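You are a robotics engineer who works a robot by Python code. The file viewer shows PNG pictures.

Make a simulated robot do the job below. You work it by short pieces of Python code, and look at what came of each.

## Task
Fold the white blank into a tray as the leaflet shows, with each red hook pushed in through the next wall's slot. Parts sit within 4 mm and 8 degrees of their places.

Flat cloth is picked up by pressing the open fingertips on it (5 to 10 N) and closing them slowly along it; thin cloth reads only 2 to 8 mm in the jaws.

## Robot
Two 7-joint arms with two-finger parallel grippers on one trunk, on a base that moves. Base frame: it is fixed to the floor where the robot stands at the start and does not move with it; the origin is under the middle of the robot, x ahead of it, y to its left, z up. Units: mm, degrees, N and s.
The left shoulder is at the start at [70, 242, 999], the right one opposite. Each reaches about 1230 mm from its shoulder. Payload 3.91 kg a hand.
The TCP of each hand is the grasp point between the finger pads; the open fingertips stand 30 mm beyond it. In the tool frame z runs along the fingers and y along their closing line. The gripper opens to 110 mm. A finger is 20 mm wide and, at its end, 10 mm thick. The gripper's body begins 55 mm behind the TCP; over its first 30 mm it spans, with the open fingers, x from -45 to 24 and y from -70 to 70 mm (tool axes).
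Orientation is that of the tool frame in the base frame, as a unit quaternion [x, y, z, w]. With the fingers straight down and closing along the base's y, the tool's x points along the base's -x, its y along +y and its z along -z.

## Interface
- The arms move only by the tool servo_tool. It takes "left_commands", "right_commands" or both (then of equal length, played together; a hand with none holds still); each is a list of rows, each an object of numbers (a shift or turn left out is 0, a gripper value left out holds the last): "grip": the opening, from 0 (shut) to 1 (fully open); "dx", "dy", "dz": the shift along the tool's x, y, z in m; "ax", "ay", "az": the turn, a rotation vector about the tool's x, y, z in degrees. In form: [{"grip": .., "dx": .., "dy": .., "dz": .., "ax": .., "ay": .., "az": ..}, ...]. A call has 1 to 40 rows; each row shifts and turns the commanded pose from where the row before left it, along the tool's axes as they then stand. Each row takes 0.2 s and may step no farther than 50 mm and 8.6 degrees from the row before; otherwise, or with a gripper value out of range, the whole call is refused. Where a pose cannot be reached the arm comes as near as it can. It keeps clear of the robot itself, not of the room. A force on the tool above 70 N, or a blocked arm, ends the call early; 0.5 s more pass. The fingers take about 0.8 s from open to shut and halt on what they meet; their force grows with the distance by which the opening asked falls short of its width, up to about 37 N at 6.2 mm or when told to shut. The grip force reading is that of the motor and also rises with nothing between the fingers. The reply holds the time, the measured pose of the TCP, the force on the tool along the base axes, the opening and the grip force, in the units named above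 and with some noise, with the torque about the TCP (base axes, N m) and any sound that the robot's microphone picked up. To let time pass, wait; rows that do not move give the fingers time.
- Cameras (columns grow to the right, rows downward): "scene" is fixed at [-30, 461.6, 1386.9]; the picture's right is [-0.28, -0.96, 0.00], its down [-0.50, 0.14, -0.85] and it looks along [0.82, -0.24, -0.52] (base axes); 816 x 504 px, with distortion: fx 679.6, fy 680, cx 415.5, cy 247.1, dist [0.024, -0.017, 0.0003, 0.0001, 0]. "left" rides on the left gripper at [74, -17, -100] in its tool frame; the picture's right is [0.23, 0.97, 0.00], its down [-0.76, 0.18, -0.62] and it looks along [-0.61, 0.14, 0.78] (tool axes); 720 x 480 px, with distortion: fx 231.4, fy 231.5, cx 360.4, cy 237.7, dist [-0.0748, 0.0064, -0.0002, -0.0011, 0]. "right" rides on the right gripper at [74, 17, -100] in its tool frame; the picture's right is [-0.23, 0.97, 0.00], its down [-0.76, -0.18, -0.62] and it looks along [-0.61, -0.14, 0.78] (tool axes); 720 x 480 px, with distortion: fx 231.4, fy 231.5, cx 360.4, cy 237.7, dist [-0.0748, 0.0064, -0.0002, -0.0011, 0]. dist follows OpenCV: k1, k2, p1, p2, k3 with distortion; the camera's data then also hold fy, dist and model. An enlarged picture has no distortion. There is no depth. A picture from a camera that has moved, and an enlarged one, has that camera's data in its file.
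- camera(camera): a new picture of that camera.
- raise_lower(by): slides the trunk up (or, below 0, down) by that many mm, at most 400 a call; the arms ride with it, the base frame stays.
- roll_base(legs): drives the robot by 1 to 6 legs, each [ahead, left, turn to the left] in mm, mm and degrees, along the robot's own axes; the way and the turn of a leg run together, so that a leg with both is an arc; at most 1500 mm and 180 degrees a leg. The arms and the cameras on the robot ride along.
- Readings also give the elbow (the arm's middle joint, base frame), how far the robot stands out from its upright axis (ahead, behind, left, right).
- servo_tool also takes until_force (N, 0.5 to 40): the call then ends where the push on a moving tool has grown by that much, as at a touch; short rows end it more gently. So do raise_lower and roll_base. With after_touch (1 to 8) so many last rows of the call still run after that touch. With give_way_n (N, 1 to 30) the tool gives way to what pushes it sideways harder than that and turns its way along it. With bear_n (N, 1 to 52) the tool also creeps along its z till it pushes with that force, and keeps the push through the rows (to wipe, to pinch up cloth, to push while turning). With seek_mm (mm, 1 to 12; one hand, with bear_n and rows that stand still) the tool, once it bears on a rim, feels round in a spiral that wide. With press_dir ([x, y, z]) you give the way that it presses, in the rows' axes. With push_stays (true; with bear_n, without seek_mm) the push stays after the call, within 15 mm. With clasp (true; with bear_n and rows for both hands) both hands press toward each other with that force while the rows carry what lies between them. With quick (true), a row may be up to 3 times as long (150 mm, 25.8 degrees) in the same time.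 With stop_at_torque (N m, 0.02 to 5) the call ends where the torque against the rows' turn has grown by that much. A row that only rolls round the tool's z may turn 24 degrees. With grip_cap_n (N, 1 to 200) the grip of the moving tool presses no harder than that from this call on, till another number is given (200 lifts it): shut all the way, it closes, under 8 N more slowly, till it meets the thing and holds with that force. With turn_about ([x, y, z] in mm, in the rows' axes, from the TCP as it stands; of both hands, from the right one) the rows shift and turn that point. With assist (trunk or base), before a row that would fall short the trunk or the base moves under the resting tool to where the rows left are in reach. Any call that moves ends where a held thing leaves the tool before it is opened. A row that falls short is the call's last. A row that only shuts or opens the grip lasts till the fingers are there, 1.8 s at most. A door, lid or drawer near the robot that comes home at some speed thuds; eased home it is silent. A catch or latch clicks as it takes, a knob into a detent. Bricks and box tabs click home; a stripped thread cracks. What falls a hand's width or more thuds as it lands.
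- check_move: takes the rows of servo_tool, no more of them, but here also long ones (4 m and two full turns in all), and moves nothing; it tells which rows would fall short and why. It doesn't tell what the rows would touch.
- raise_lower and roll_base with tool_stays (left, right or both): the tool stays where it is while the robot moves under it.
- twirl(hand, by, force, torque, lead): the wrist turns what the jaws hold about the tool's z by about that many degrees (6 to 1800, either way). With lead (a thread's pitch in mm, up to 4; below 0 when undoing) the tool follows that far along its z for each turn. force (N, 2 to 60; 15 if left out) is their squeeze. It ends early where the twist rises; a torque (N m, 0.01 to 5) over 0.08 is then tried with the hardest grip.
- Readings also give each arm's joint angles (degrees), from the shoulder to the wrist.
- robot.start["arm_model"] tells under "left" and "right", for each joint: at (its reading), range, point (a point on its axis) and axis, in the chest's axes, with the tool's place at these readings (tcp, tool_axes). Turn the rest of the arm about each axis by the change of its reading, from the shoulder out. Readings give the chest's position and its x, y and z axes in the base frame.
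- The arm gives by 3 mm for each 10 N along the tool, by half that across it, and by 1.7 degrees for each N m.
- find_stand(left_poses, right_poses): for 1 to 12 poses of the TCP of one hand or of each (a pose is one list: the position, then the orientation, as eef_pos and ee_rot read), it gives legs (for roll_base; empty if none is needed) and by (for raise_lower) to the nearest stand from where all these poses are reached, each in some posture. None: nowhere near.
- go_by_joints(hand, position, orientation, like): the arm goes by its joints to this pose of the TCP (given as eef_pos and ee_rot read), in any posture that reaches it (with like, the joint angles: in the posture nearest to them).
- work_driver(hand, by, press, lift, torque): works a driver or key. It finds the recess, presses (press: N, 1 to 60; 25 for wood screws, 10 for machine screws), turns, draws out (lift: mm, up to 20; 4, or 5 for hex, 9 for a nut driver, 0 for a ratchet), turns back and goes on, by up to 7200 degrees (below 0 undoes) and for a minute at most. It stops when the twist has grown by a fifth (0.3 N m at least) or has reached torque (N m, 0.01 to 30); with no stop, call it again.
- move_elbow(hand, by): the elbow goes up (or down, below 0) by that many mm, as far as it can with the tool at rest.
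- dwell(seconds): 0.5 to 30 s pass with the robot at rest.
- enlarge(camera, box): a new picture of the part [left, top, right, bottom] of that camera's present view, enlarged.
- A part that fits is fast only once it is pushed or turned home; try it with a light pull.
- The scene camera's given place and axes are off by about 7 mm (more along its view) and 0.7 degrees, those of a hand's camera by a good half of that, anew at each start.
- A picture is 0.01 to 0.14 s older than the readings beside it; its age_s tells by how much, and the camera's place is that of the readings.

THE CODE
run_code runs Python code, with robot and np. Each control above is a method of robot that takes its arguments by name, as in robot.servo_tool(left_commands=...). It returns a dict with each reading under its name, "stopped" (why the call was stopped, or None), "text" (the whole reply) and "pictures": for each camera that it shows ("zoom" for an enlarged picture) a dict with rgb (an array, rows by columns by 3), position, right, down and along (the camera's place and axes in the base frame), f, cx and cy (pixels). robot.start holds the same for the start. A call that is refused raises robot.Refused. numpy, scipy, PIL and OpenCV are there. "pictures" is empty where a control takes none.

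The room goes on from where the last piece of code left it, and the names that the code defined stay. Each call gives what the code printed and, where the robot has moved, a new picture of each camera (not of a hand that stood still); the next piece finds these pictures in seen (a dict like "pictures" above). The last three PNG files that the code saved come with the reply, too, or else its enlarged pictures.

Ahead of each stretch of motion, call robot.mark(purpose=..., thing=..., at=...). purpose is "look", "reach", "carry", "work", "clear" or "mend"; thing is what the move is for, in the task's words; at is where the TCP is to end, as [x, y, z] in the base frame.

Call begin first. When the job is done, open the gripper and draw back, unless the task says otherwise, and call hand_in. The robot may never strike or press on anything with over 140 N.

Request:
begin()

```text
The code runs in /workdir/runs/start0.
t: 0.0
left_eef_pos: [516.0, 549.4, 1025.7]
left_ee_rot: [0.0, 1.0, 0.0, 0.0]
left_wrist_force: [0.1, 0.6, 0.2]
left_moment: [0.01, 0.0, -0.03]
left_opening: 110.0
left_gripper_force: 0.0
left_joint angles: [17.2, 109.5, -2.8, 121.1, 113.5, -92.6, 28.2]
left_elbow: [50.7, 752.8, 1181.0]
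right_eef_pos: [711.7, -112.5, 1082.6]
right_ee_rot: [0.0, 1.0, -0.001, -0.001]
right_wrist_force: [-0.3, 0.6, 0.7]
right_moment: [0.01, 0.0, 0.03]
right_opening: 109.6
right_gripper_force: 0.0
right_joint angles: [95.2, 35.4, -65.6, 103.4, -79.0, 115.2, -108.7]
right_elbow: [526.5, -526.5, 1056.7]
trunk travel left (down, up): [-444.0, 496.0]
robot x, y, heading: [-2.7, 3.2, 0.0]
stands out: [771.0, 270.0, 851.0, 619.0]
chest position: [6.7, 2.4, 998.4]
chest axes: [[1.0, 0.0, -0.0073], [0.0, 1.0, -0.0026], [0.0073, 0.0026, 1.0]]
at 0 s; pictures: scene, right, left
```

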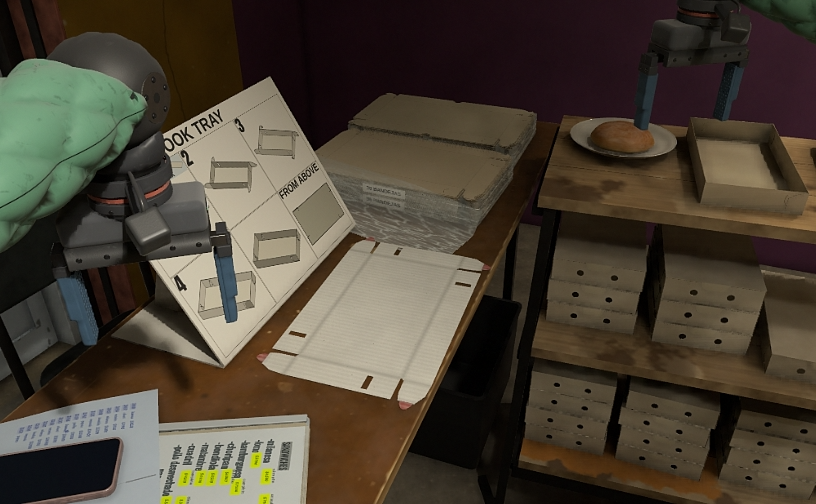

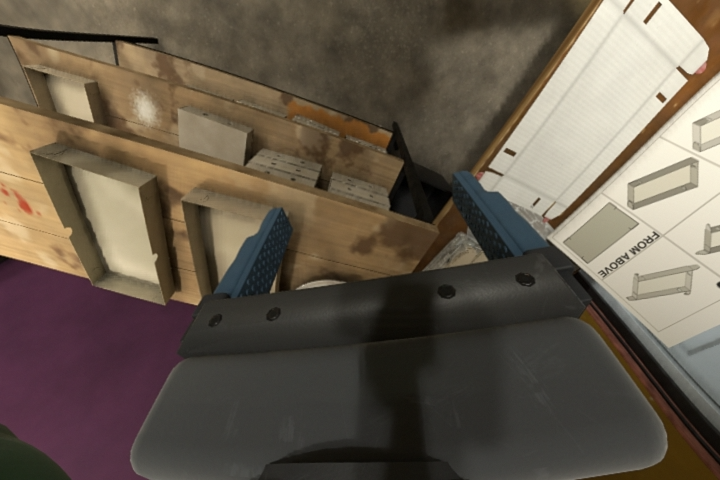

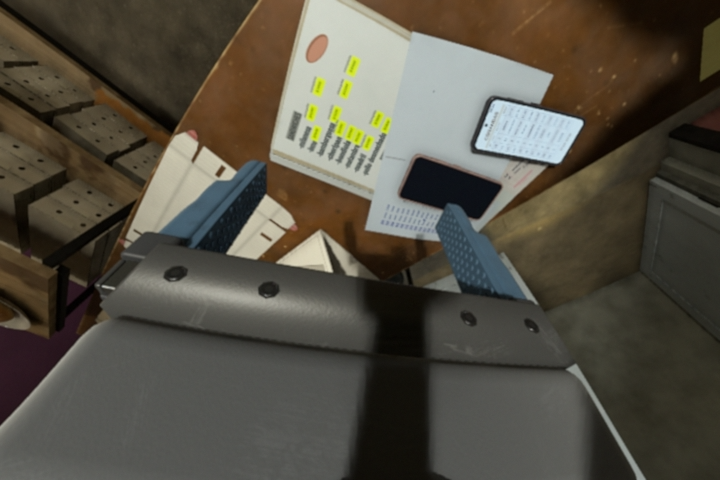

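```python
import numpy as np, cv2
from PIL import Image
print(robot.start.keys())
def sv(p,name,scale=1):
    im=Image.fromarray(p['rgb'])
    if scale!=1: im=im.resize((int(im.width*scale),int(im.height*scale)),Image.LANCZOS)
    im.save(name)
r=robot.enlarge(camera='scene',box=[140,70,380,370]); print(r['text']); z=r['pictures']['zoom']; print({k:(v if k!='rgb' else v.shape) for k,v in z.items()}); sv(z,'a.png')
r=robot.enlarge(camera='scene',box=[245,225,505,420]); z2=r['pictures']['zoom']; sv(z2,'b.png')
r=robot.enlarge(camera='right',box=[460,0,720,350]); z3=r['pictures']['zoom']; sv(z3,'c.png')
print(robot.start['arm_model'])
```

```text
dict_keys(['stopped', 'text', 't', 'left_eef_pos', 'left_ee_rot', 'left_wrist_force', 'left_moment', 'left_opening', 'left_gripper_force', 'left_joint angles', 'left_elbow', 'right_eef_pos', 'right_ee_rot', 'right_wrist_force', 'right_moment', 'right_opening', 'right_gripper_force', 'right_joint angles', 'right_elbow', 'trunk travel left (down, up)', 'robot x, y, heading', 'stands out', 'chest position', 'chest axes', 'pictures', 'arm_model'])
1.68 times; it has an f, cx and cy of its own
{'position': array([ -30. ,  461.6, 1386.9]), 'right': array([-0.277 , -0.9609,  0.    ]), 'down': array([-0.5001,  0.1442, -0.8539]), 'along': array([ 0.8205, -0.2365, -0.5205]), 'f': 1143.1, 'cx': 668.7, 'cy': 297.1, 'age_s': 0.089, 'rgb': (504, 816, 3)}
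{'left': {'at': [17.23, 109.54, -2.84, 121.11, 113.54, -92.58, 28.24], 'range': [[-66.0, 170.0], [-23.0, 147.0], [-147.0, 147.0], [2.0, 144.0], [-164.0, 164.0], [-115.0, 115.0], [-172.0, 172.0]], 'point': [[62.7, 153.3, 1.6], [62.7, 239.9, 1.8], [46.2, 392.7, 53.9], [43.7, 749.7, 185.1], [199.4, 704.4, 209.1], [498.0, 543.9, 227.8], [498.7, 544.1, 172.8]], 'axis': [[0.0, -1.0, -0.0026], [0.9529, -0.0008, 0.3032], [0.1014, -0.9416, -0.3211], [0.2382, 0.3364, -0.9111], [-0.8794, 0.4729, -0.0553], [-0.4731, -0.8809, -0.0106], [-0.014, -0.0045, 0.9999]], 'slides': [False, False, False, False, False, False, False], 'tcp': [500.6, 544.7, 37.8], 'tool_axes': [[-0.9999, 0.0, -0.014], [0.0, 1.0, 0.0045], [0.014, 0.0045, -0.9999]]}, 'right': {'at': [95.21, 35.43, -65.64, 103.41, -78.96, 115.22, -108.66], 'range': [[-66.0, 170.0], [-23.0, 147.0], [-147.0, 147.0], [2.0, 144.0], [-164.0, 164.0], [-115.0, 115.0], [-172.0, 172.0]], 'point': [[62.7, -158.4, 0.8], [62.7, -245.1, 0.6], [194.2, -339.2, 13.3], [519.2, -531.2, 60.2], [598.0, -409.1, 136.2], [694.3, -118.8, 283.4], [695.1, -118.5, 228.4]], 'axis': [[0.0, -1.0, -0.0026], [0.0981, 0.0026, -0.9952], [0.8109, -0.58, 0.0784], [-0.3273, -0.3384, 0.8822], [0.2838, 0.8554, 0.4334], [-0.9473, 0.3202, -0.0117], [0.0136, 0.0039, -0.9999]], 'slides': [False, False, False, False, False, False, False], 'tcp': [696.9, -118.0, 93.4], 'tool_axes': [[-0.9999, 0.0003, -0.0136], [0.0003, 1.0, 0.0039], [0.0136, 0.0039, -0.9999]]}}
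at 0 s; pictures: a.png, b.png, c.png
```

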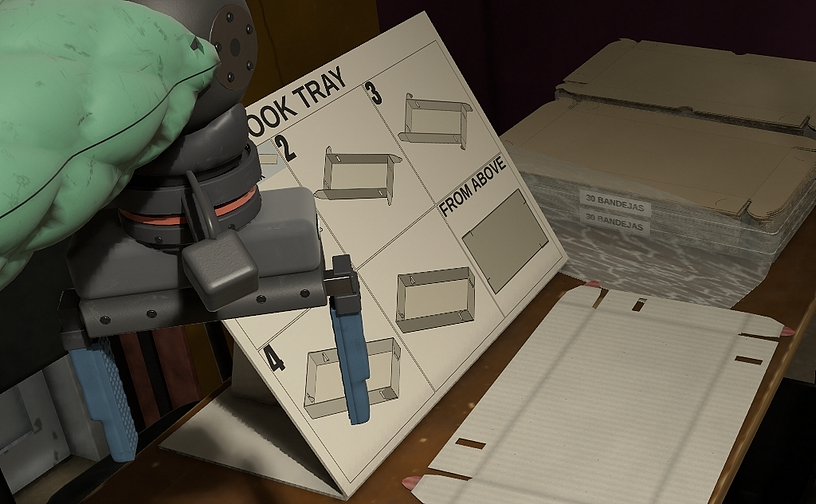

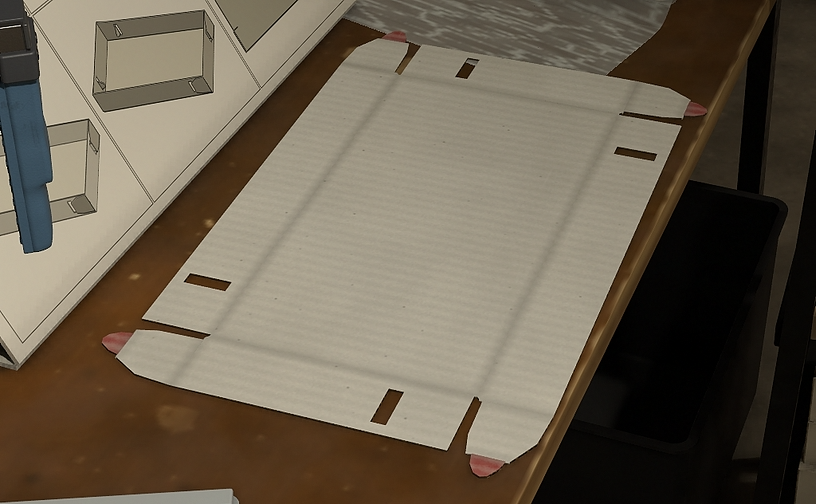

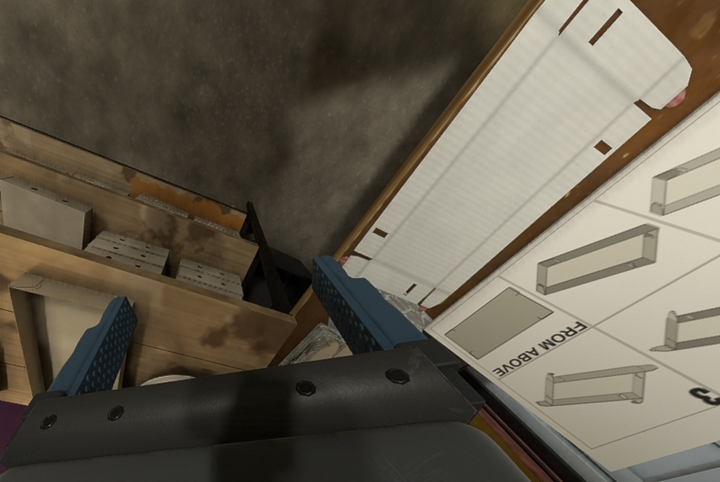

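```python
for n,b in [('a',[195,110,315,200]),('b',[185,215,325,330]),('c',[265,160,360,260])]:
    r=robot.enlarge(camera='scene',box=b); print(r['text']); sv(r['pictures']['zoom'],n+'.png',1.5)
```

```text
5.60 times; it has an f, cx and cy of its own
4.38 times; it has an f, cx and cy of its own
5.04 times; it has an f, cx and cy of its own
at 0 s; pictures: a.png, b.png, c.png
```

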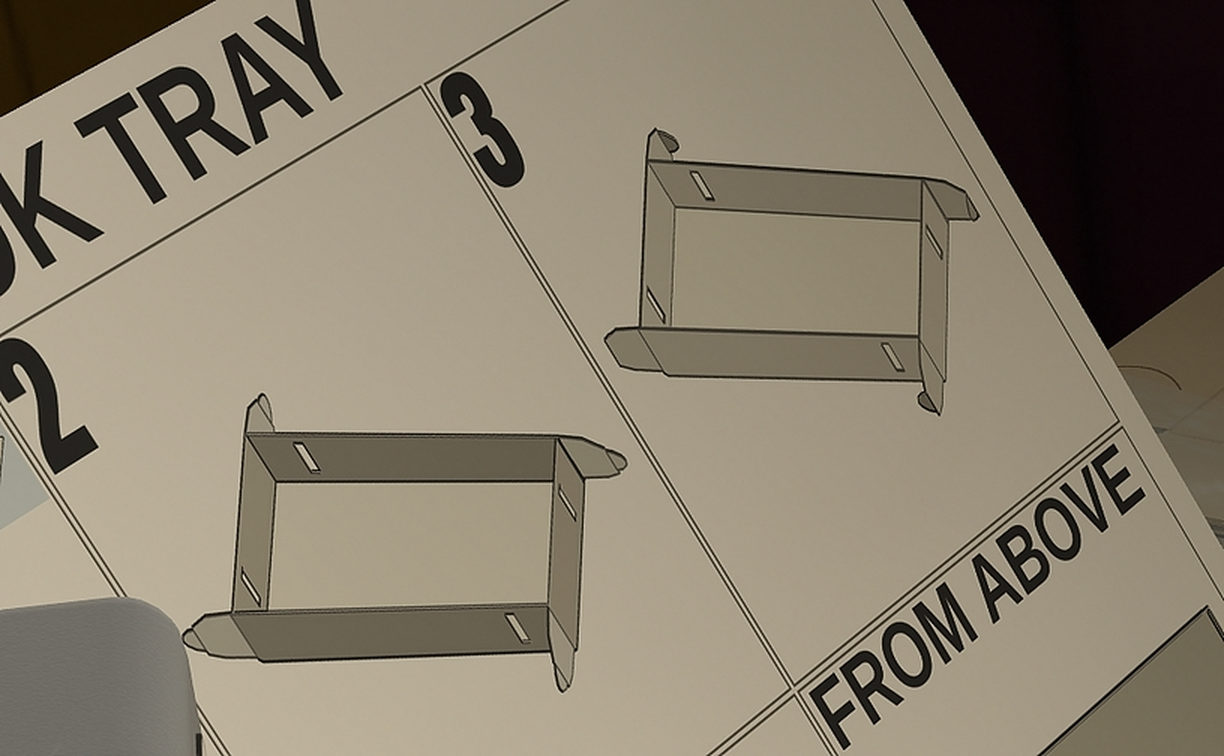

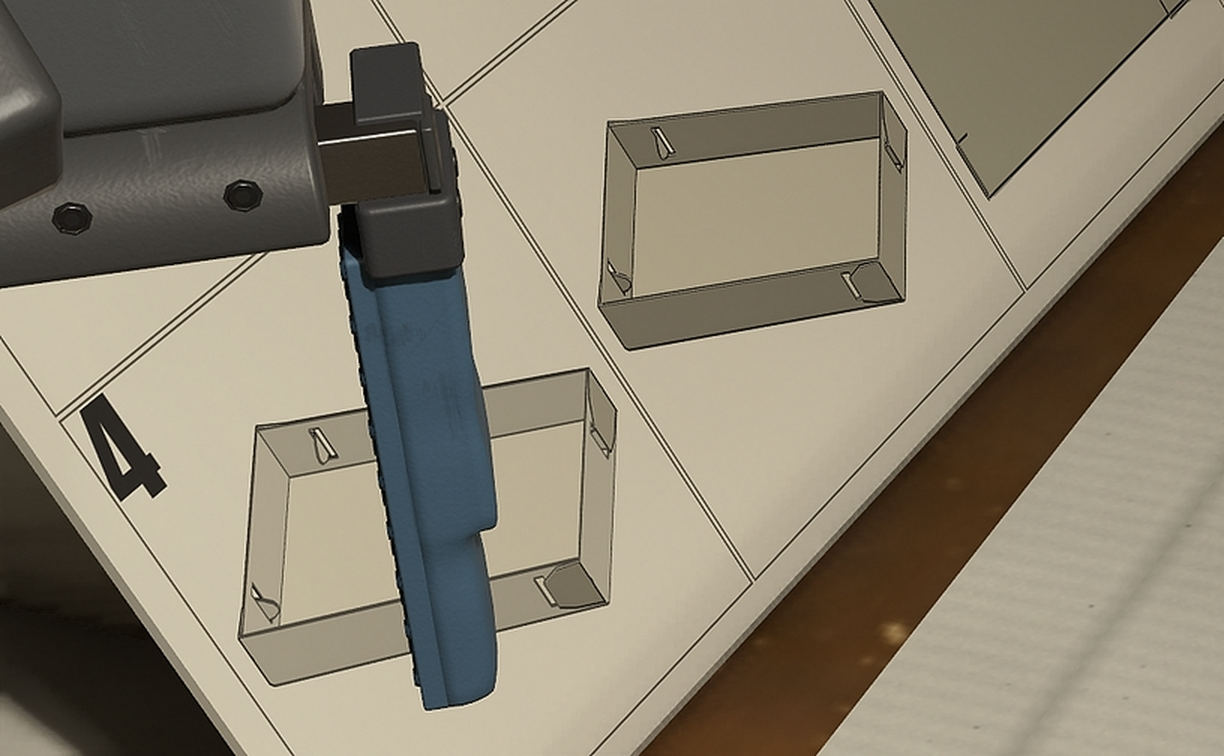

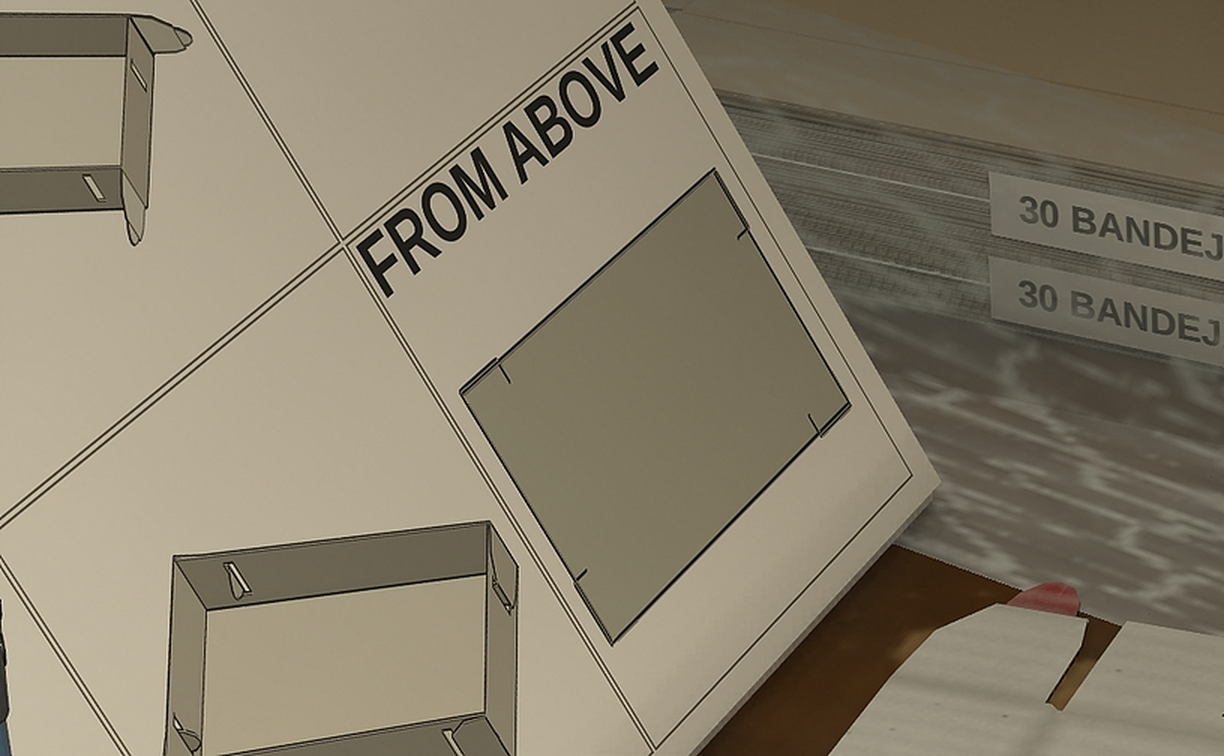

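```python
Z={}
for n,b in [('a',[250,315,350,395]),('b',[345,355,445,420]),('c',[425,240,505,300])]:
    r=robot.enlarge(camera='scene',box=b); print(r['text']); Z[n]=r['pictures']['zoom']; sv(Z[n],n+'.png',1.5)
```

```text
6.31 times; it has an f, cx and cy of its own
7.77 times; it has an f, cx and cy of its own
8.41 times; it has an f, cx and cy of its own
at 0 s; pictures: a.png, b.png, c.png
```

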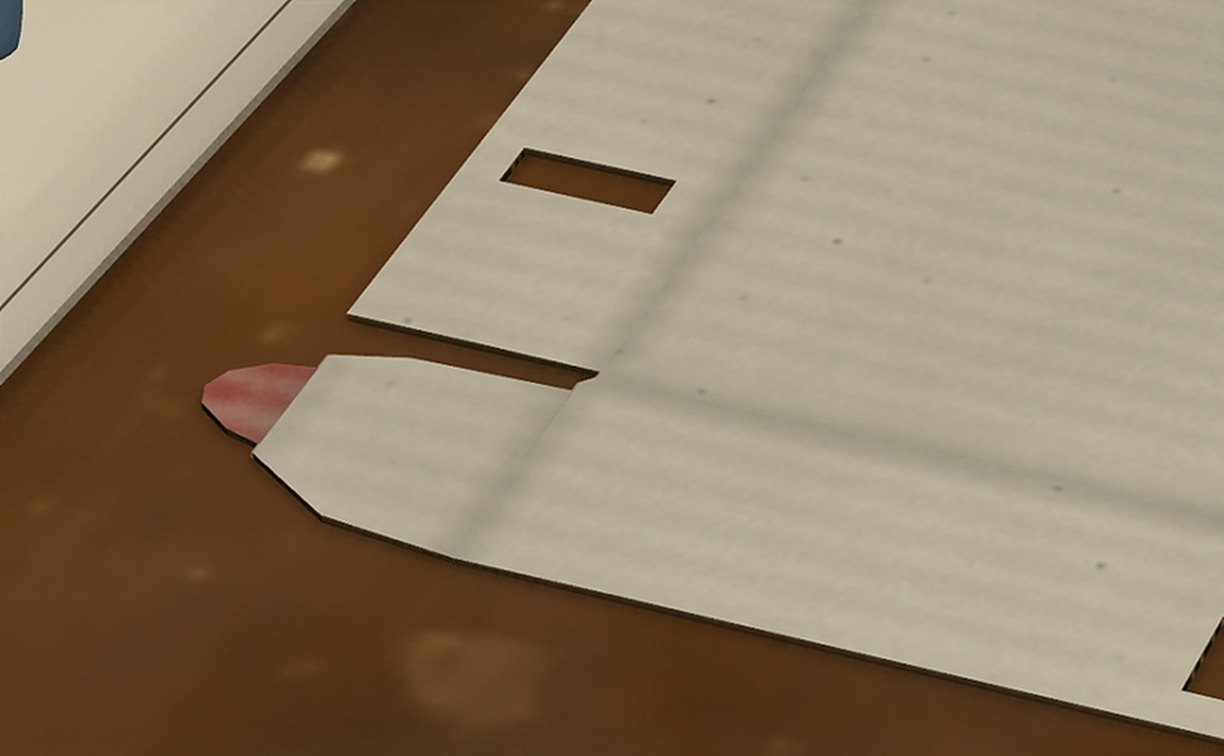

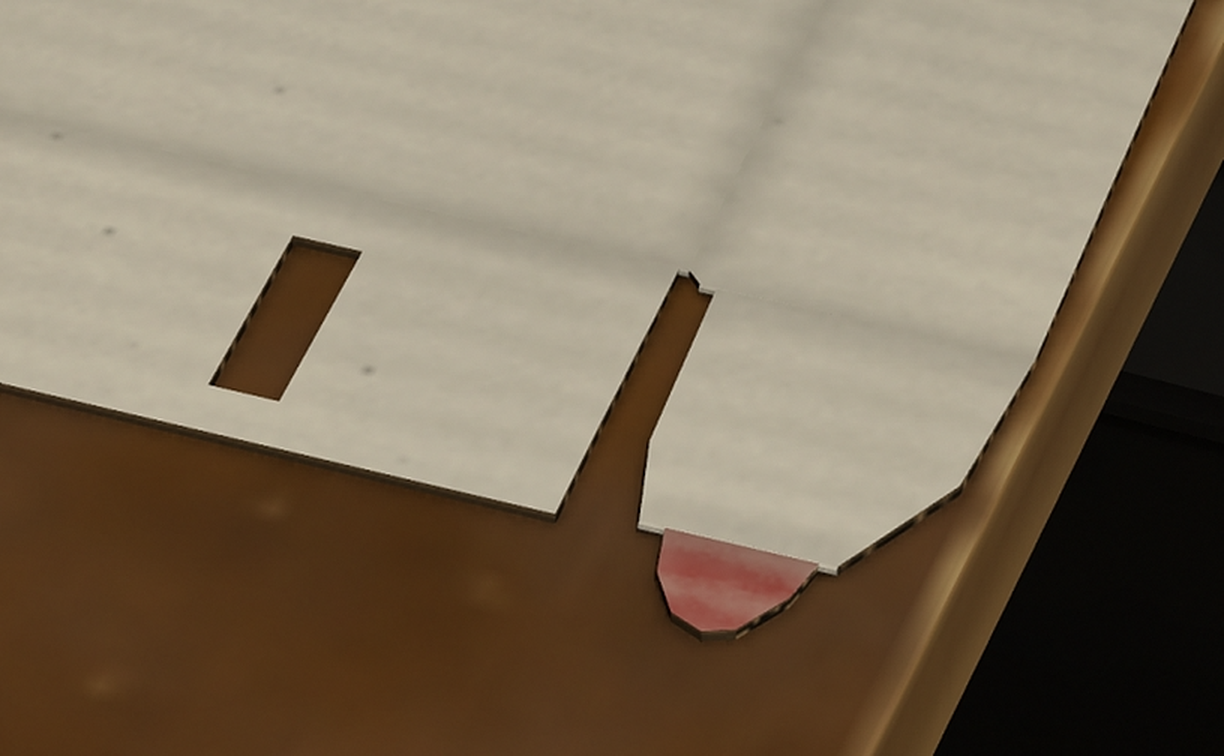

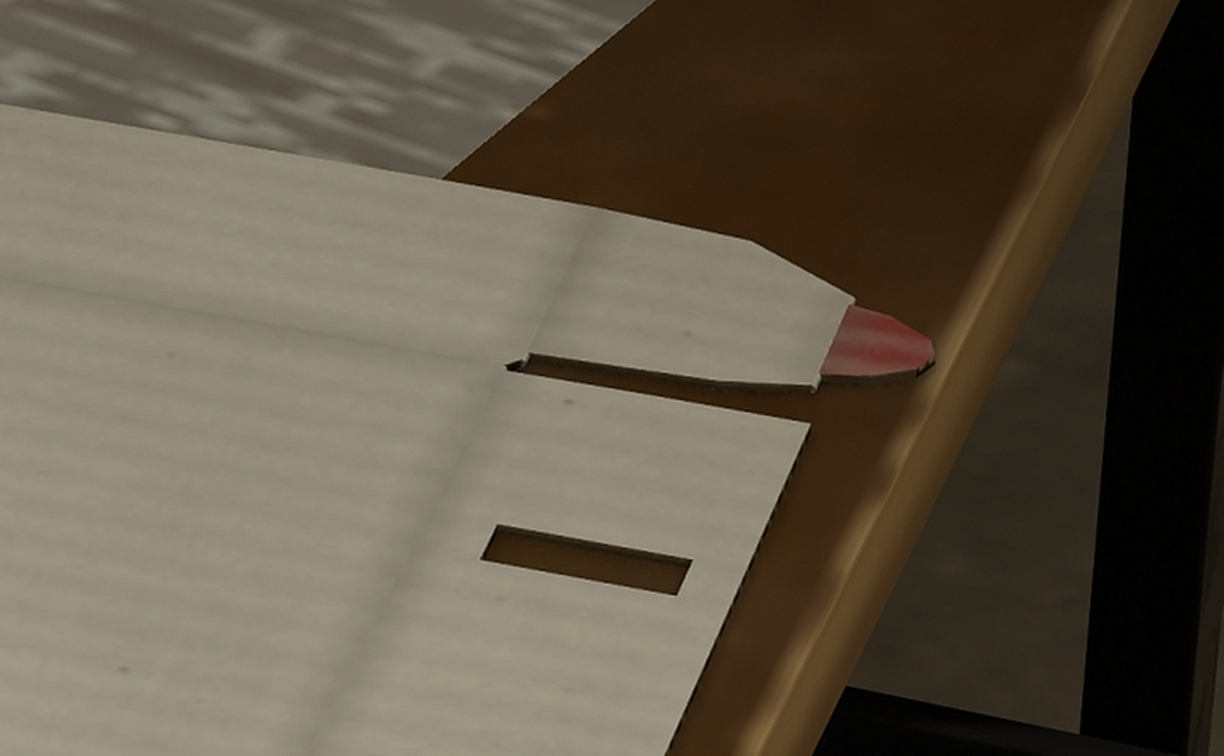

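```python
for n,cam,b in [('d','scene',[345,228,425,278]),('e','right',[590,0,720,115]),('f','left',[150,120,310,250])]:
    r=robot.enlarge(camera=cam,box=b); print(r['text']); Z[n]=r['pictures']['zoom']; sv(Z[n],n+'.png',1.5)
for k in Z: print(k,{kk:(v if kk!='rgb' else v.shape) for kk,v in Z[k].items()})
print({kk:(v if kk!='rgb' else v.shape) for kk,v in robot.start['pictures']['left'].items()})
```

```text
10.09 times; it has an f, cx and cy of its own
2.86 times; it has an f, cx and cy of its own
3.41 times; it has an f, cx and cy of its own
a {'position': array([ -30. ,  461.6, 1386.9]), 'right': array([-0.277 , -0.9609,  0.    ]), 'down': array([-0.5001,  0.1442, -0.8539]), 'along': array([ 0.8205, -0.2365, -0.5205]), 'f': 4285.8, 'cx': 1135.1, 'cy': -427.2, 'age_s': 0.089, 'rgb': (504, 816, 3)}
b {'position': array([ -30. ,  461.6, 1386.9]), 'right': array([-0.277 , -0.9609,  0.    ]), 'down': array([-0.5001,  0.1442, -0.8539]), 'along': array([ 0.8205, -0.2365, -0.5205]), 'f': 5281.8, 'cx': 567.0, 'cy': -837.1, 'age_s': 0.089, 'rgb': (504, 816, 3)}
c {'position': array([ -30. ,  461.6, 1386.9]), 'right': array([-0.277 , -0.9609,  0.    ]), 'down': array([-0.5001,  0.1442, -0.8539]), 'along': array([ 0.8205, -0.2365, -0.5205]), 'f': 5712.4, 'cx': -8.1, 'cy': 59.4, 'age_s': 0.089, 'rgb': (504, 816, 3)}
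d {'position': array([ -30. ,  461.6, 1386.9]), 'right': array([-0.277 , -0.9609,  0.    ]), 'down': array([-0.5001,  0.1442, -0.8539]), 'along': array([ 0.8205, -0.2365, -0.5205]), 'f': 6858.6, 'cx': 715.6, 'cy': 192.2, 'age_s': 0.089, 'rgb': (504, 816, 3)}
e {'position': array([ 638.7,  -96. , 1182. ]), 'right': array([ 0.2287,  0.9735, -0.0014]), 'down': array([ 0.7611, -0.1779,  0.6238]), 'along': array([ 0.6071, -0.1437, -0.7816]), 'f': 662.7, 'cx': -631.0, 'cy': 874.0, 'age_s': 0.03, 'rgb': (482, 720, 3)}
f {'position': array([ 442. ,  533.9, 1125.7]), 'right': array([-2.273e-01,  9.738e-01, -8.000e-04]), 'down': array([0.7622, 0.1784, 0.6223]), 'along': array([ 0.6062,  0.1408, -0.7828]), 'f': 789.0, 'cx': 836.8, 'cy': 437.2, 'age_s': 0.033, 'rgb': (482, 720, 3)}
{'position': array([ 442. ,  533.9, 1125.7]), 'right': array([-2.273e-01,  9.738e-01, -8.000e-04]), 'down': array([0.7622, 0.1784, 0.6223]), 'along': array([ 0.6062,  0.1408, -0.7828]), 'f': 231.4, 'cx': 360.4, 'cy': 237.7, 'fy': 231.5, 'dist': array([-0.0748,  0.0064, -0.0002, -0.0011,  0.    ]), 'model': 'radial', 'age_s': 0.033, 'rgb': (480, 720, 3)}
at 0 s; pictures: d.png, e.png, f.png
```

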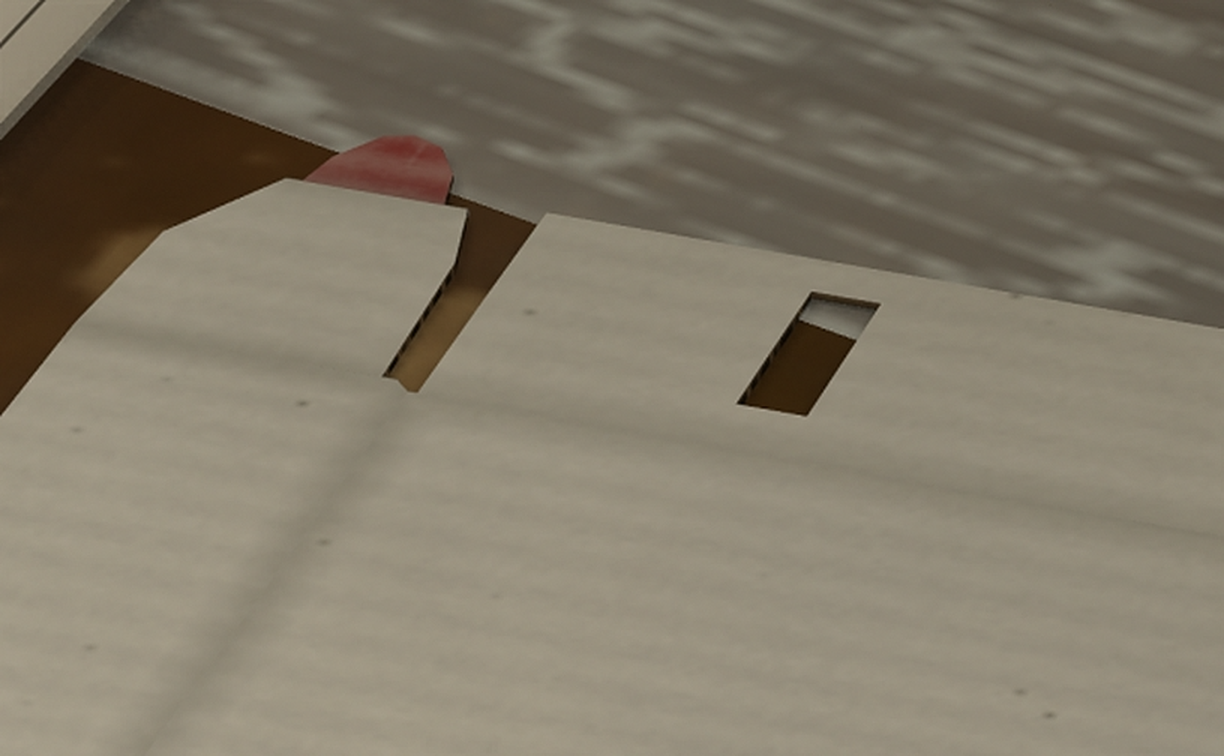

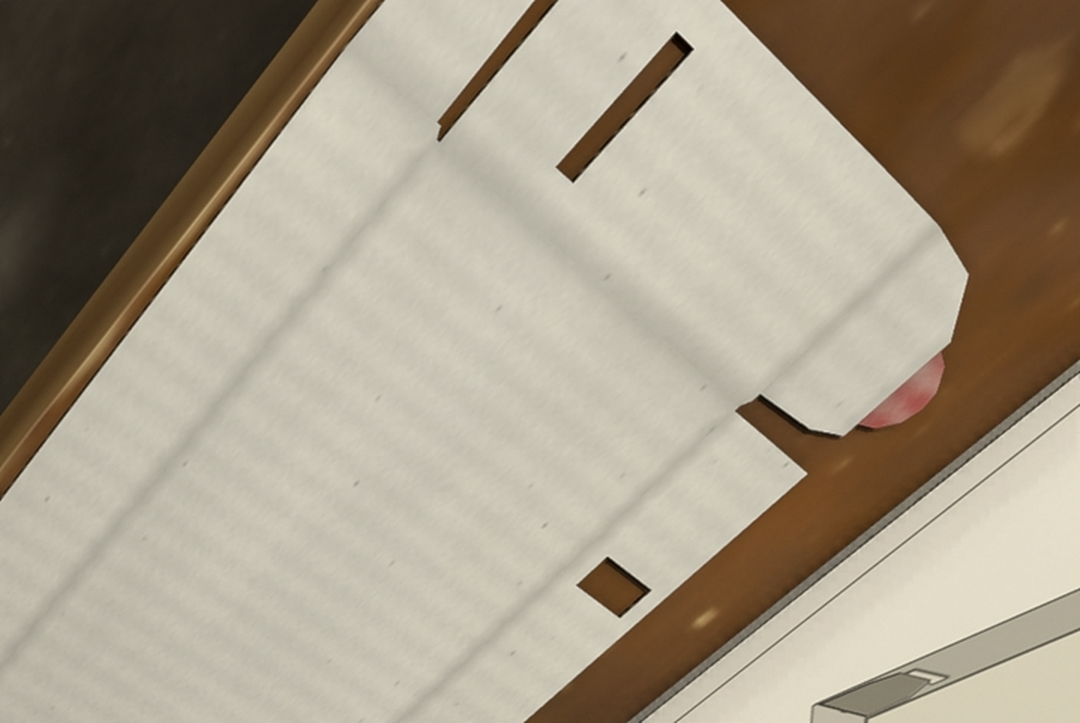

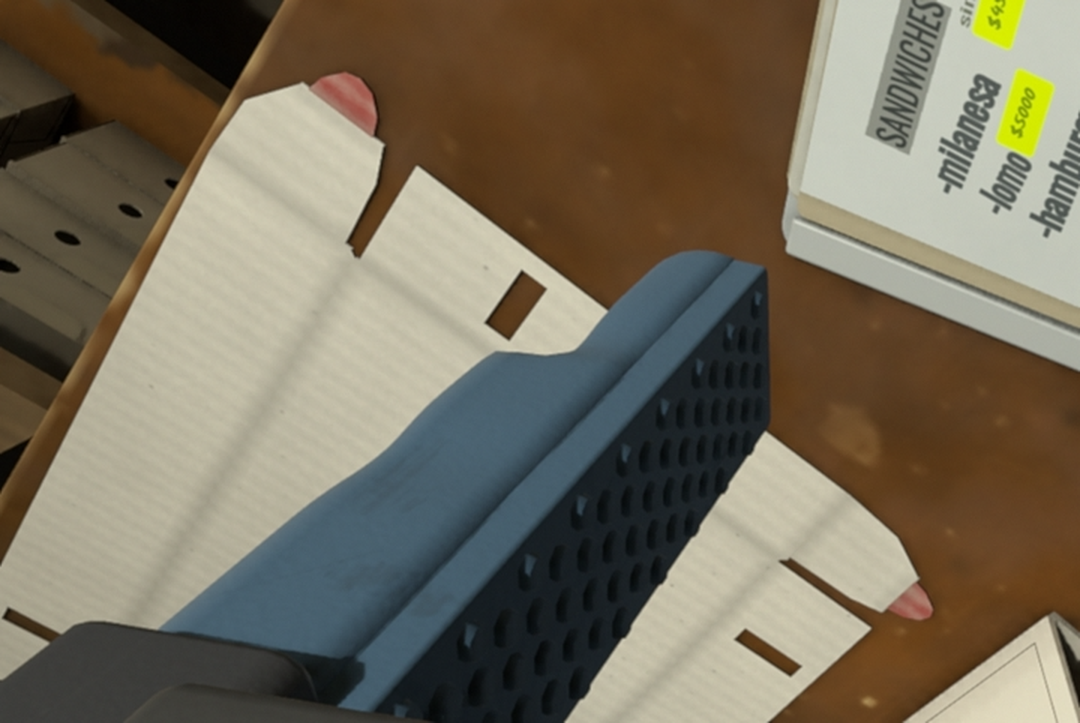

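```python
np.set_printoptions(precision=1,suppress=True,linewidth=150)
def ray(p,u,v,s=1):
    u=(u+0.5)/s-0.5; v=(v+0.5)/s-0.5
    if 'dist' in p:
        K=np.array([[p['f'],0,p['cx']],[0,p.get('fy',p['f']),p['cy']],[0,0,1.]])
        x,y=cv2.undistortPointsIter(np.array([[[u,v]]],float),K,np.array(p['dist'],float),None,None,(3,100,1e-9))[0,0]
    else:
        x=(u-p['cx'])/p['f']; y=(v-p['cy'])/p['f']
    d=np.array(p['along'])+x*np.array(p['right'])+y*np.array(p['down'])
    return np.array(p['position'],float),d/np.linalg.norm(d)
def tri(*rays):
    A=np.zeros((3,3));b=np.zeros(3)
    for o,d in rays:
        M=np.eye(3)-np.outer(d,d);A+=M;b+=M@o
    X=np.linalg.solve(A,b)
    return X,np.array([np.linalg.norm(np.cross(X-o,d)) for o,d in rays])
def onz(r,z):
    o,d=r; return o+d*(z-o[2])/d[2]
def proj(p,X,s=1):
    X=np.atleast_2d(X)-np.array(p['position'])
    c=np.stack([X@p['right'],X@p['down'],X@p['along']],1)
    x=c[:,0]/c[:,2];y=c[:,1]/c[:,2]
    if 'dist' in p:
        k1,k2,p1,p2,k3=p['dist'];r2=x*x+y*y;k=1+k1*r2+k2*r2*r2+k3*r2**3
        x,y=x*k+2*p1*x*y+p2*(r2+2*x*x),y*k+p1*(r2+2*y*y)+2*p2*x*y
    return (np.stack([x*p['f']+p['cx'],y*p.get('fy',p['f'])+p['cy']],1)+0.5)*s-0.5
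R=lambda k,u,v: ray(Z[k],u,v,1.5)
print('corner nearL',tri(R('a',598,373),R('e',736,410),R('f',780,561)))
print('wall L corner',tri(R('a',348,313),R('e',807,473),R('f',871,628)))
print('corner nearR',tri(R('b',688,271),R('e',439,141),R('f',358,257)))
print('slot',tri(R('b',293,236),R('e',573,182),R('f',509,339)))
print('slot',tri(R('b',362,251),R('e',556,167),R('f',486,322)))
print('slotL',tri(R('a',676,181),R('e',577,585),R('f',735,639)))
print('slotL',tri(R('a',500,181),R('e',650,590),R('f',802,666)))
print('hands only',tri(R('e',736,410),R('f',780,561)),tri(R('e',439,141),R('f',358,257)))
```

```text
corner nearL (array([727.7, 417.1, 760.1]), array([2.6, 7. , 5. ]))
wall L corner (array([751.6, 451.2, 760.3]), array([2.3, 6.6, 4.8]))
corner nearR (array([639.9, 291.5, 761.2]), array([3.6, 8.6, 5.6]))
slot (array([657.9, 333.3, 761.1]), array([2.9, 8. , 5.6]))
slot (array([653.4, 326.6, 761.1]), array([3.3, 8.2, 5.5]))
slotL (array([769.1, 399.2, 760.6]), array([2.5, 6.7, 4.8]))
slotL (array([776.9, 425. , 760.3]), array([2.2, 6.3, 4.5]))
hands only (array([728.2, 418.5, 760.6]), array([5.9, 5.9])) (array([640.5, 293.5, 762.2]), array([7., 7.]))
at 0 s; pictures: none, as the robot has not moved
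```

```python
zt=760
pts={'cNL':('a',598,373),'cNR':('b',688,271),'cFR':('c',506,366),'cFL':('d',412,391),
'wL_near':('a',348,313),'wN_R':('b',556,514),'wR_far':('c',810,423),'wF_L':('d',547,213),
'sL1':('a',676,181),'sL2':('a',652,213),'sL3':('a',500,181),'sL4':('a',524,148),
'sN1':('b',293,236),'sN2':('b',362,251),'sN3':('b',279,400),'sN4':('b',209,384),
'sR1':('c',497,524),'sR2':('c',481,559),'sR3':('c',677,595),'sR4':('c',693,560),
'sF1':('d',737,404),'sF2':('d',807,416),'sF3':('d',881,303),'sF4':('d',811,292),
'eNL1':('a',572,390),'eNL2':('a',410,358),'eNL3':('a',327,355),'eNL4':('a',253,452),'eNL5':('a',322,515),'eNL6':('a',452,555),'hNL1':('a',317,367),'hNL2':('a',259,443),'hNL3':('a',205,386),'hNL4':('a',202,401),
'eNR1':('b',714,291),'eNR2':('b',650,440),'eNR3':('b',639,523),'eNR4':('b',837,569),'eNR5':('b',961,485),'eNR6':('b',1034,361),'hNR1':('b',665,529),'hNR2':('b',818,564),'hNR3':('b',702,632),'hNR4':('b',737,630),
'eFR1':('c',529,353),'eFR2':('c',724,380),'eFR3':('c',813,386),'eFR4':('c',853,298),'eFR5':('c',752,241),'eFR6':('c',597,208),'hFR3':('c',934,360),
'eFL1':('d',383,376),'eFL3':('d',466,209),'eFL4':('d',287,179),'eFL6':('d',73,325),'hFL':('d',400,136)}
W={k:onz(R(*v),zt) for k,v in pts.items()}
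C=(W['cNL']+W['cNR']+W['cFR']+W['cFL'])/4
u=(W['cFL']-W['cNL']+W['cFR']-W['cNR']);u/=np.linalg.norm(u); v=np.cross([0,0,1],u)
print(C,np.degrees(np.arctan2(u[1],u[0])))
for k in W: print(k,W[k],np.array([(W[k]-C)@u,(W[k]-C)@v]))
def topview(p,z,c,u,size=(1400,1000),res=1.0):
    v=np.cross([0,0,1],u)
    w,h=int(size[0]/res),int(size[1]/res)
    ii,jj=np.meshgrid(np.arange(w),np.arange(h))
    X=np.array([c[0],c[1],z])+((ii-w/2)*res)[...,None]*u-((jj-h/2)*res)[...,None]*v
    q=proj(p,X.reshape(-1,3)).reshape(h,w,2).astype(np.float32)
    return cv2.remap(p['rgb'],q[...,0],q[...,1],cv2.INTER_CUBIC)
S0=robot.start['pictures']['scene']
im=topview(S0,zt,C,u)
for i in range(0,1400,100): cv2.line(im,(i,0),(i,1000),(0,255,255),1); cv2.putText(im,str(i-700),(i+2,12),0,0.4,(255,255,0))
for j in range(0,1000,100): cv2.line(im,(0,j),(1400,j),(0,255,255),1); cv2.putText(im,str(500-j),(2,j+12),0,0.4,(255,255,0))
Image.fromarray(im).save('top.png')
sv(S0,'s.png',2)
```

```text
[797.9 272.5 760. ] -34.30855279675492
cNL [725.3 415.1 760. ] [-140.4   76.8]
cNR [637.9 288.7 760. ] [-141.3  -76.8]
cFR [870.9 130.  760. ] [140.6 -76.6]
cFL [957.6 256.3 760. ] [141.   76.6]
wL_near [749.5 449.4 760. ] [-139.7  118.8]
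wN_R [603.9 313.  760. ] [-183.1  -75.9]
wR_far [846.8  95.9 760. ] [ 139.9 -118.4]
wF_L [992. 232. 760.] [183.2  75.9]
sL1 [767.4 397.3 760. ] [-95.6  85.9]
sL2 [760.6 402.  760. ] [-103.8   85.9]
sL3 [774.9 423.5 760. ] [-104.1  111.8]
sL4 [782.1 418.9 760. ] [-95.6 112. ]
sN1 [656.4 331.2 760. ] [-150.   -31.3]
sN2 [651.7 324.1 760. ] [-149.9  -39.8]
sN3 [630.2 338.7 760. ] [-175.9  -39.9]
sN4 [634.9 345.8 760. ] [-175.9  -31.4]
sR1 [835.8 143.3 760. ] [104.1 -85.3]
sR2 [828.8 147.9 760. ] [ 95.7 -85.5]
sR3 [814.1 126.4 760. ] [  95.7 -111.5]
sR4 [821.  121.7 760. ] [ 104.1 -111.5]
sF1 [944.4 221.  760. ] [150.1  40.1]
sF2 [939.7 213.9 760. ] [150.1  31.6]
sF3 [961.3 199.3 760. ] [176.3  31.6]
sF4 [966.  206.5 760. ] [176.   40.2]
eNL1 [722.5 419.3 760. ] [-145.1   78.8]
eNL2 [736.5 441.6 760. ] [-146.1  105. ]
eNL3 [740.6 453.4 760. ] [-149.3  117.1]
eNL4 [721.6 466.  760. ] [-172.2  116.8]
eNL5 [704.9 457.7 760. ] [-181.2  100.6]
eNL6 [691.1 440.6 760. ] [-183.    78.7]
hNL1 [738.2 455.1 760. ] [-152.2  117.2]
hNL2 [723.3 465.  760. ] [-170.1  117. ]
hNL3 [738.5 471.5 760. ] [-161.3  130.9]
hNL4 [735.2 472.3 760. ] [-164.4  129.6]
eNR1 [633.8 286.7 760. ] [-143.5  -80.8]
eNR2 [612.3 300.  760. ] [-168.8  -81.9]
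eNR3 [600.  304.5 760. ] [-181.6  -85.1]
eNR4 [587.  285.3 760. ] [-181.4 -108.3]
eNR5 [595.8 268.4 760. ] [-164.7 -117.3]
eNR6 [612.6 254.7 760. ] [-143.1 -119.2]
hNR1 [598.3 302.  760. ] [-181.5  -88.2]
hNR2 [588.3 287.1 760. ] [-181.4 -106. ]
hNR3 [581.9 302.2 760. ] [-195.2  -97.3]
hNR4 [581.1 298.4 760. ] [-193.7 -100.8]
eFR1 [873. 126. 760.] [144.6 -78.7]
eFR2 [859.6 103.2 760. ] [ 146.4 -105.1]
eFR3 [855.   92.3 760. ] [ 148.7 -116.6]
eFR4 [873.8  79.4 760. ] [ 171.5 -116.7]
eFR5 [891.1  87.5 760. ] [ 181.2 -100.3]
eFR6 [904.9 105.  760. ] [182.8 -78. ]
hFR3 [856.4  74.5 760. ] [ 159.9 -130.5]
eFL1 [961.7 258.8 760. ] [143.  81.]
eFL3 [995.6 241.  760. ] [181.1  85.4]
eFL4 [1008.3  259.9  760. ] [180.9 108.2]
eFL6 [982.7 290.9 760. ] [142.2 119.4]
hFL [1014.4  244.7  760. ] [194.5  99.1]
at 0 s; pictures: top.png, s.png
```

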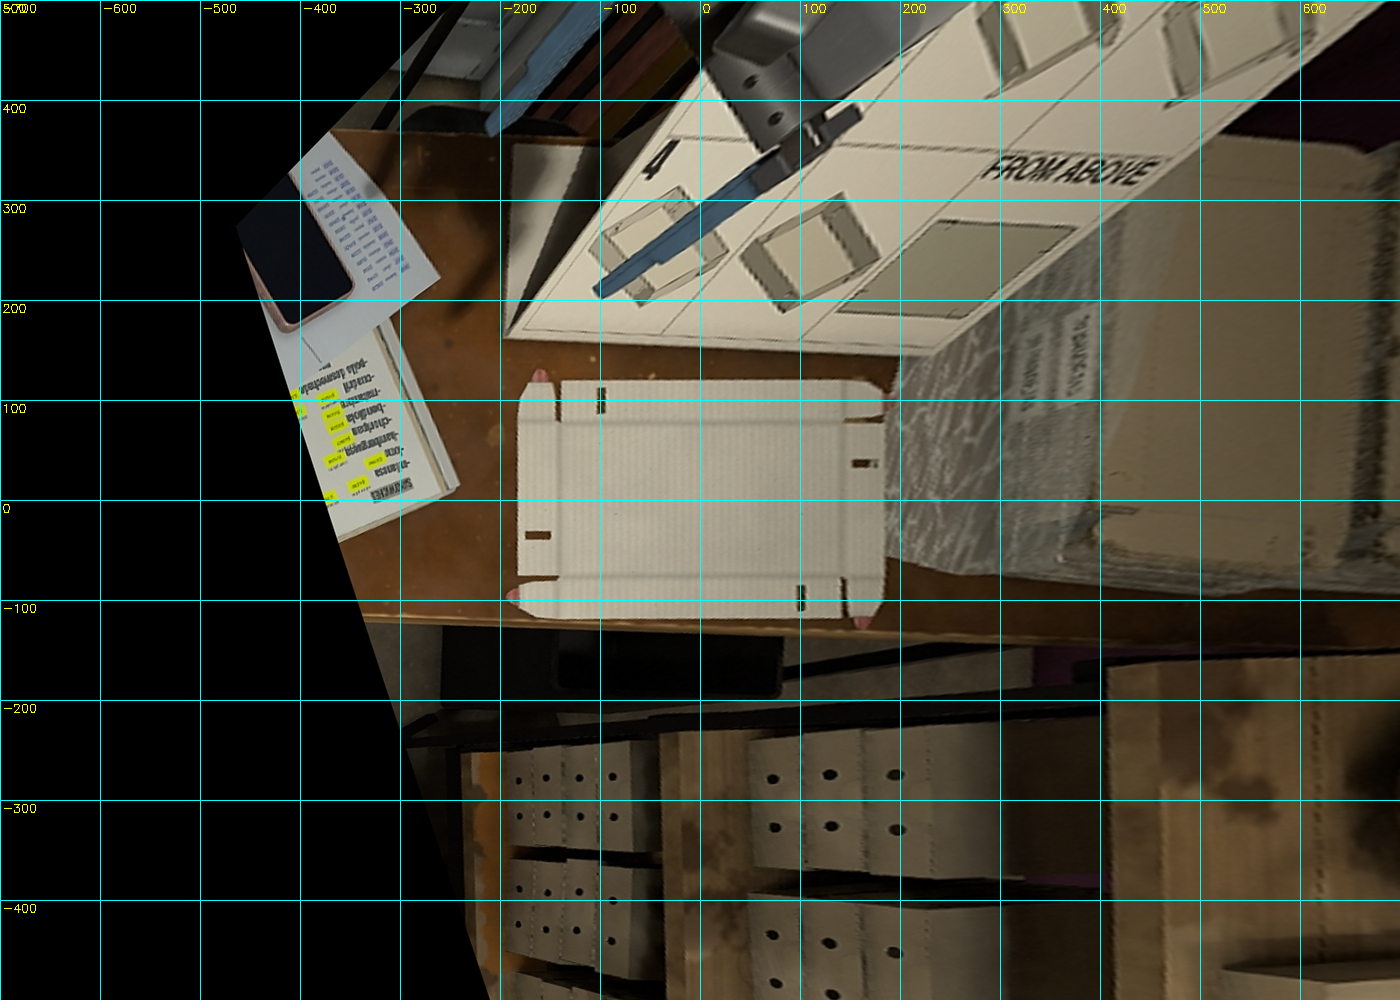

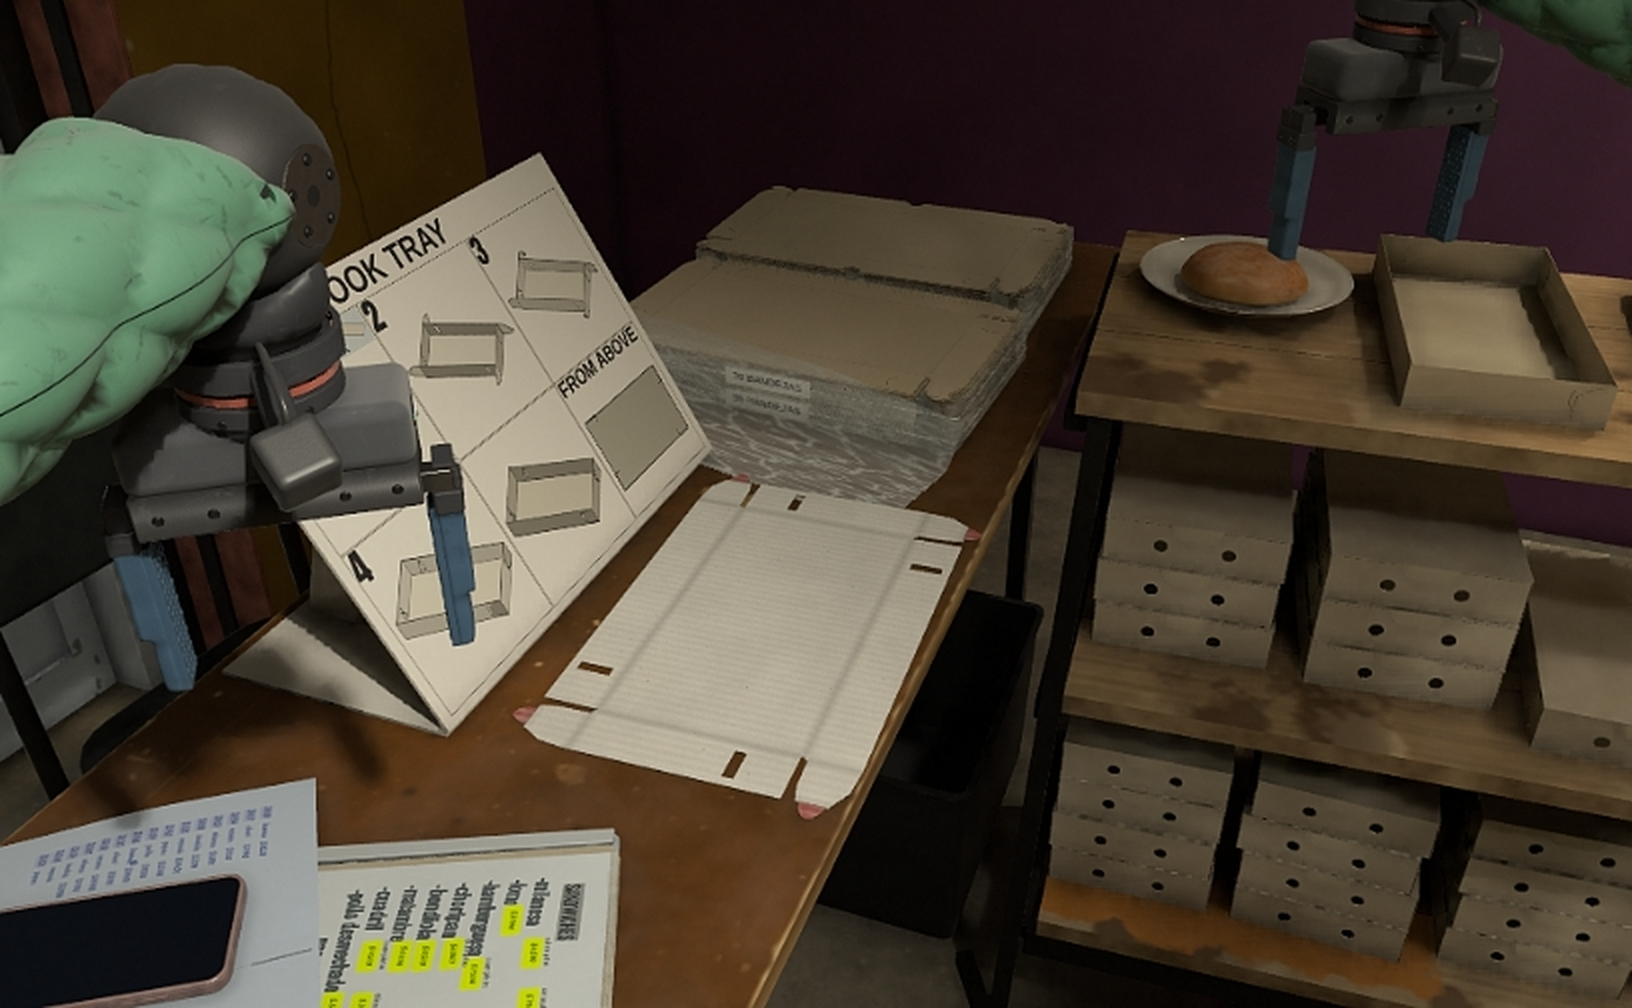

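```python
for n,cam,b in [('g','scene',[620,60,756,144]),('h','scene',[30,275,166,359]),('i','scene',[170,250,306,334])]:
    r=robot.enlarge(camera=cam,box=b); print(r['text']); Z[n]=r['pictures']['zoom']; sv(Z[n],n+'.png',1.5)
```

```text
6.01 times; it has an f, cx and cy of its own
6.01 times; it has an f, cx and cy of its own
6.00 times; it has an f, cx and cy of its own
at 0 s; pictures: g.png, h.png, i.png
```

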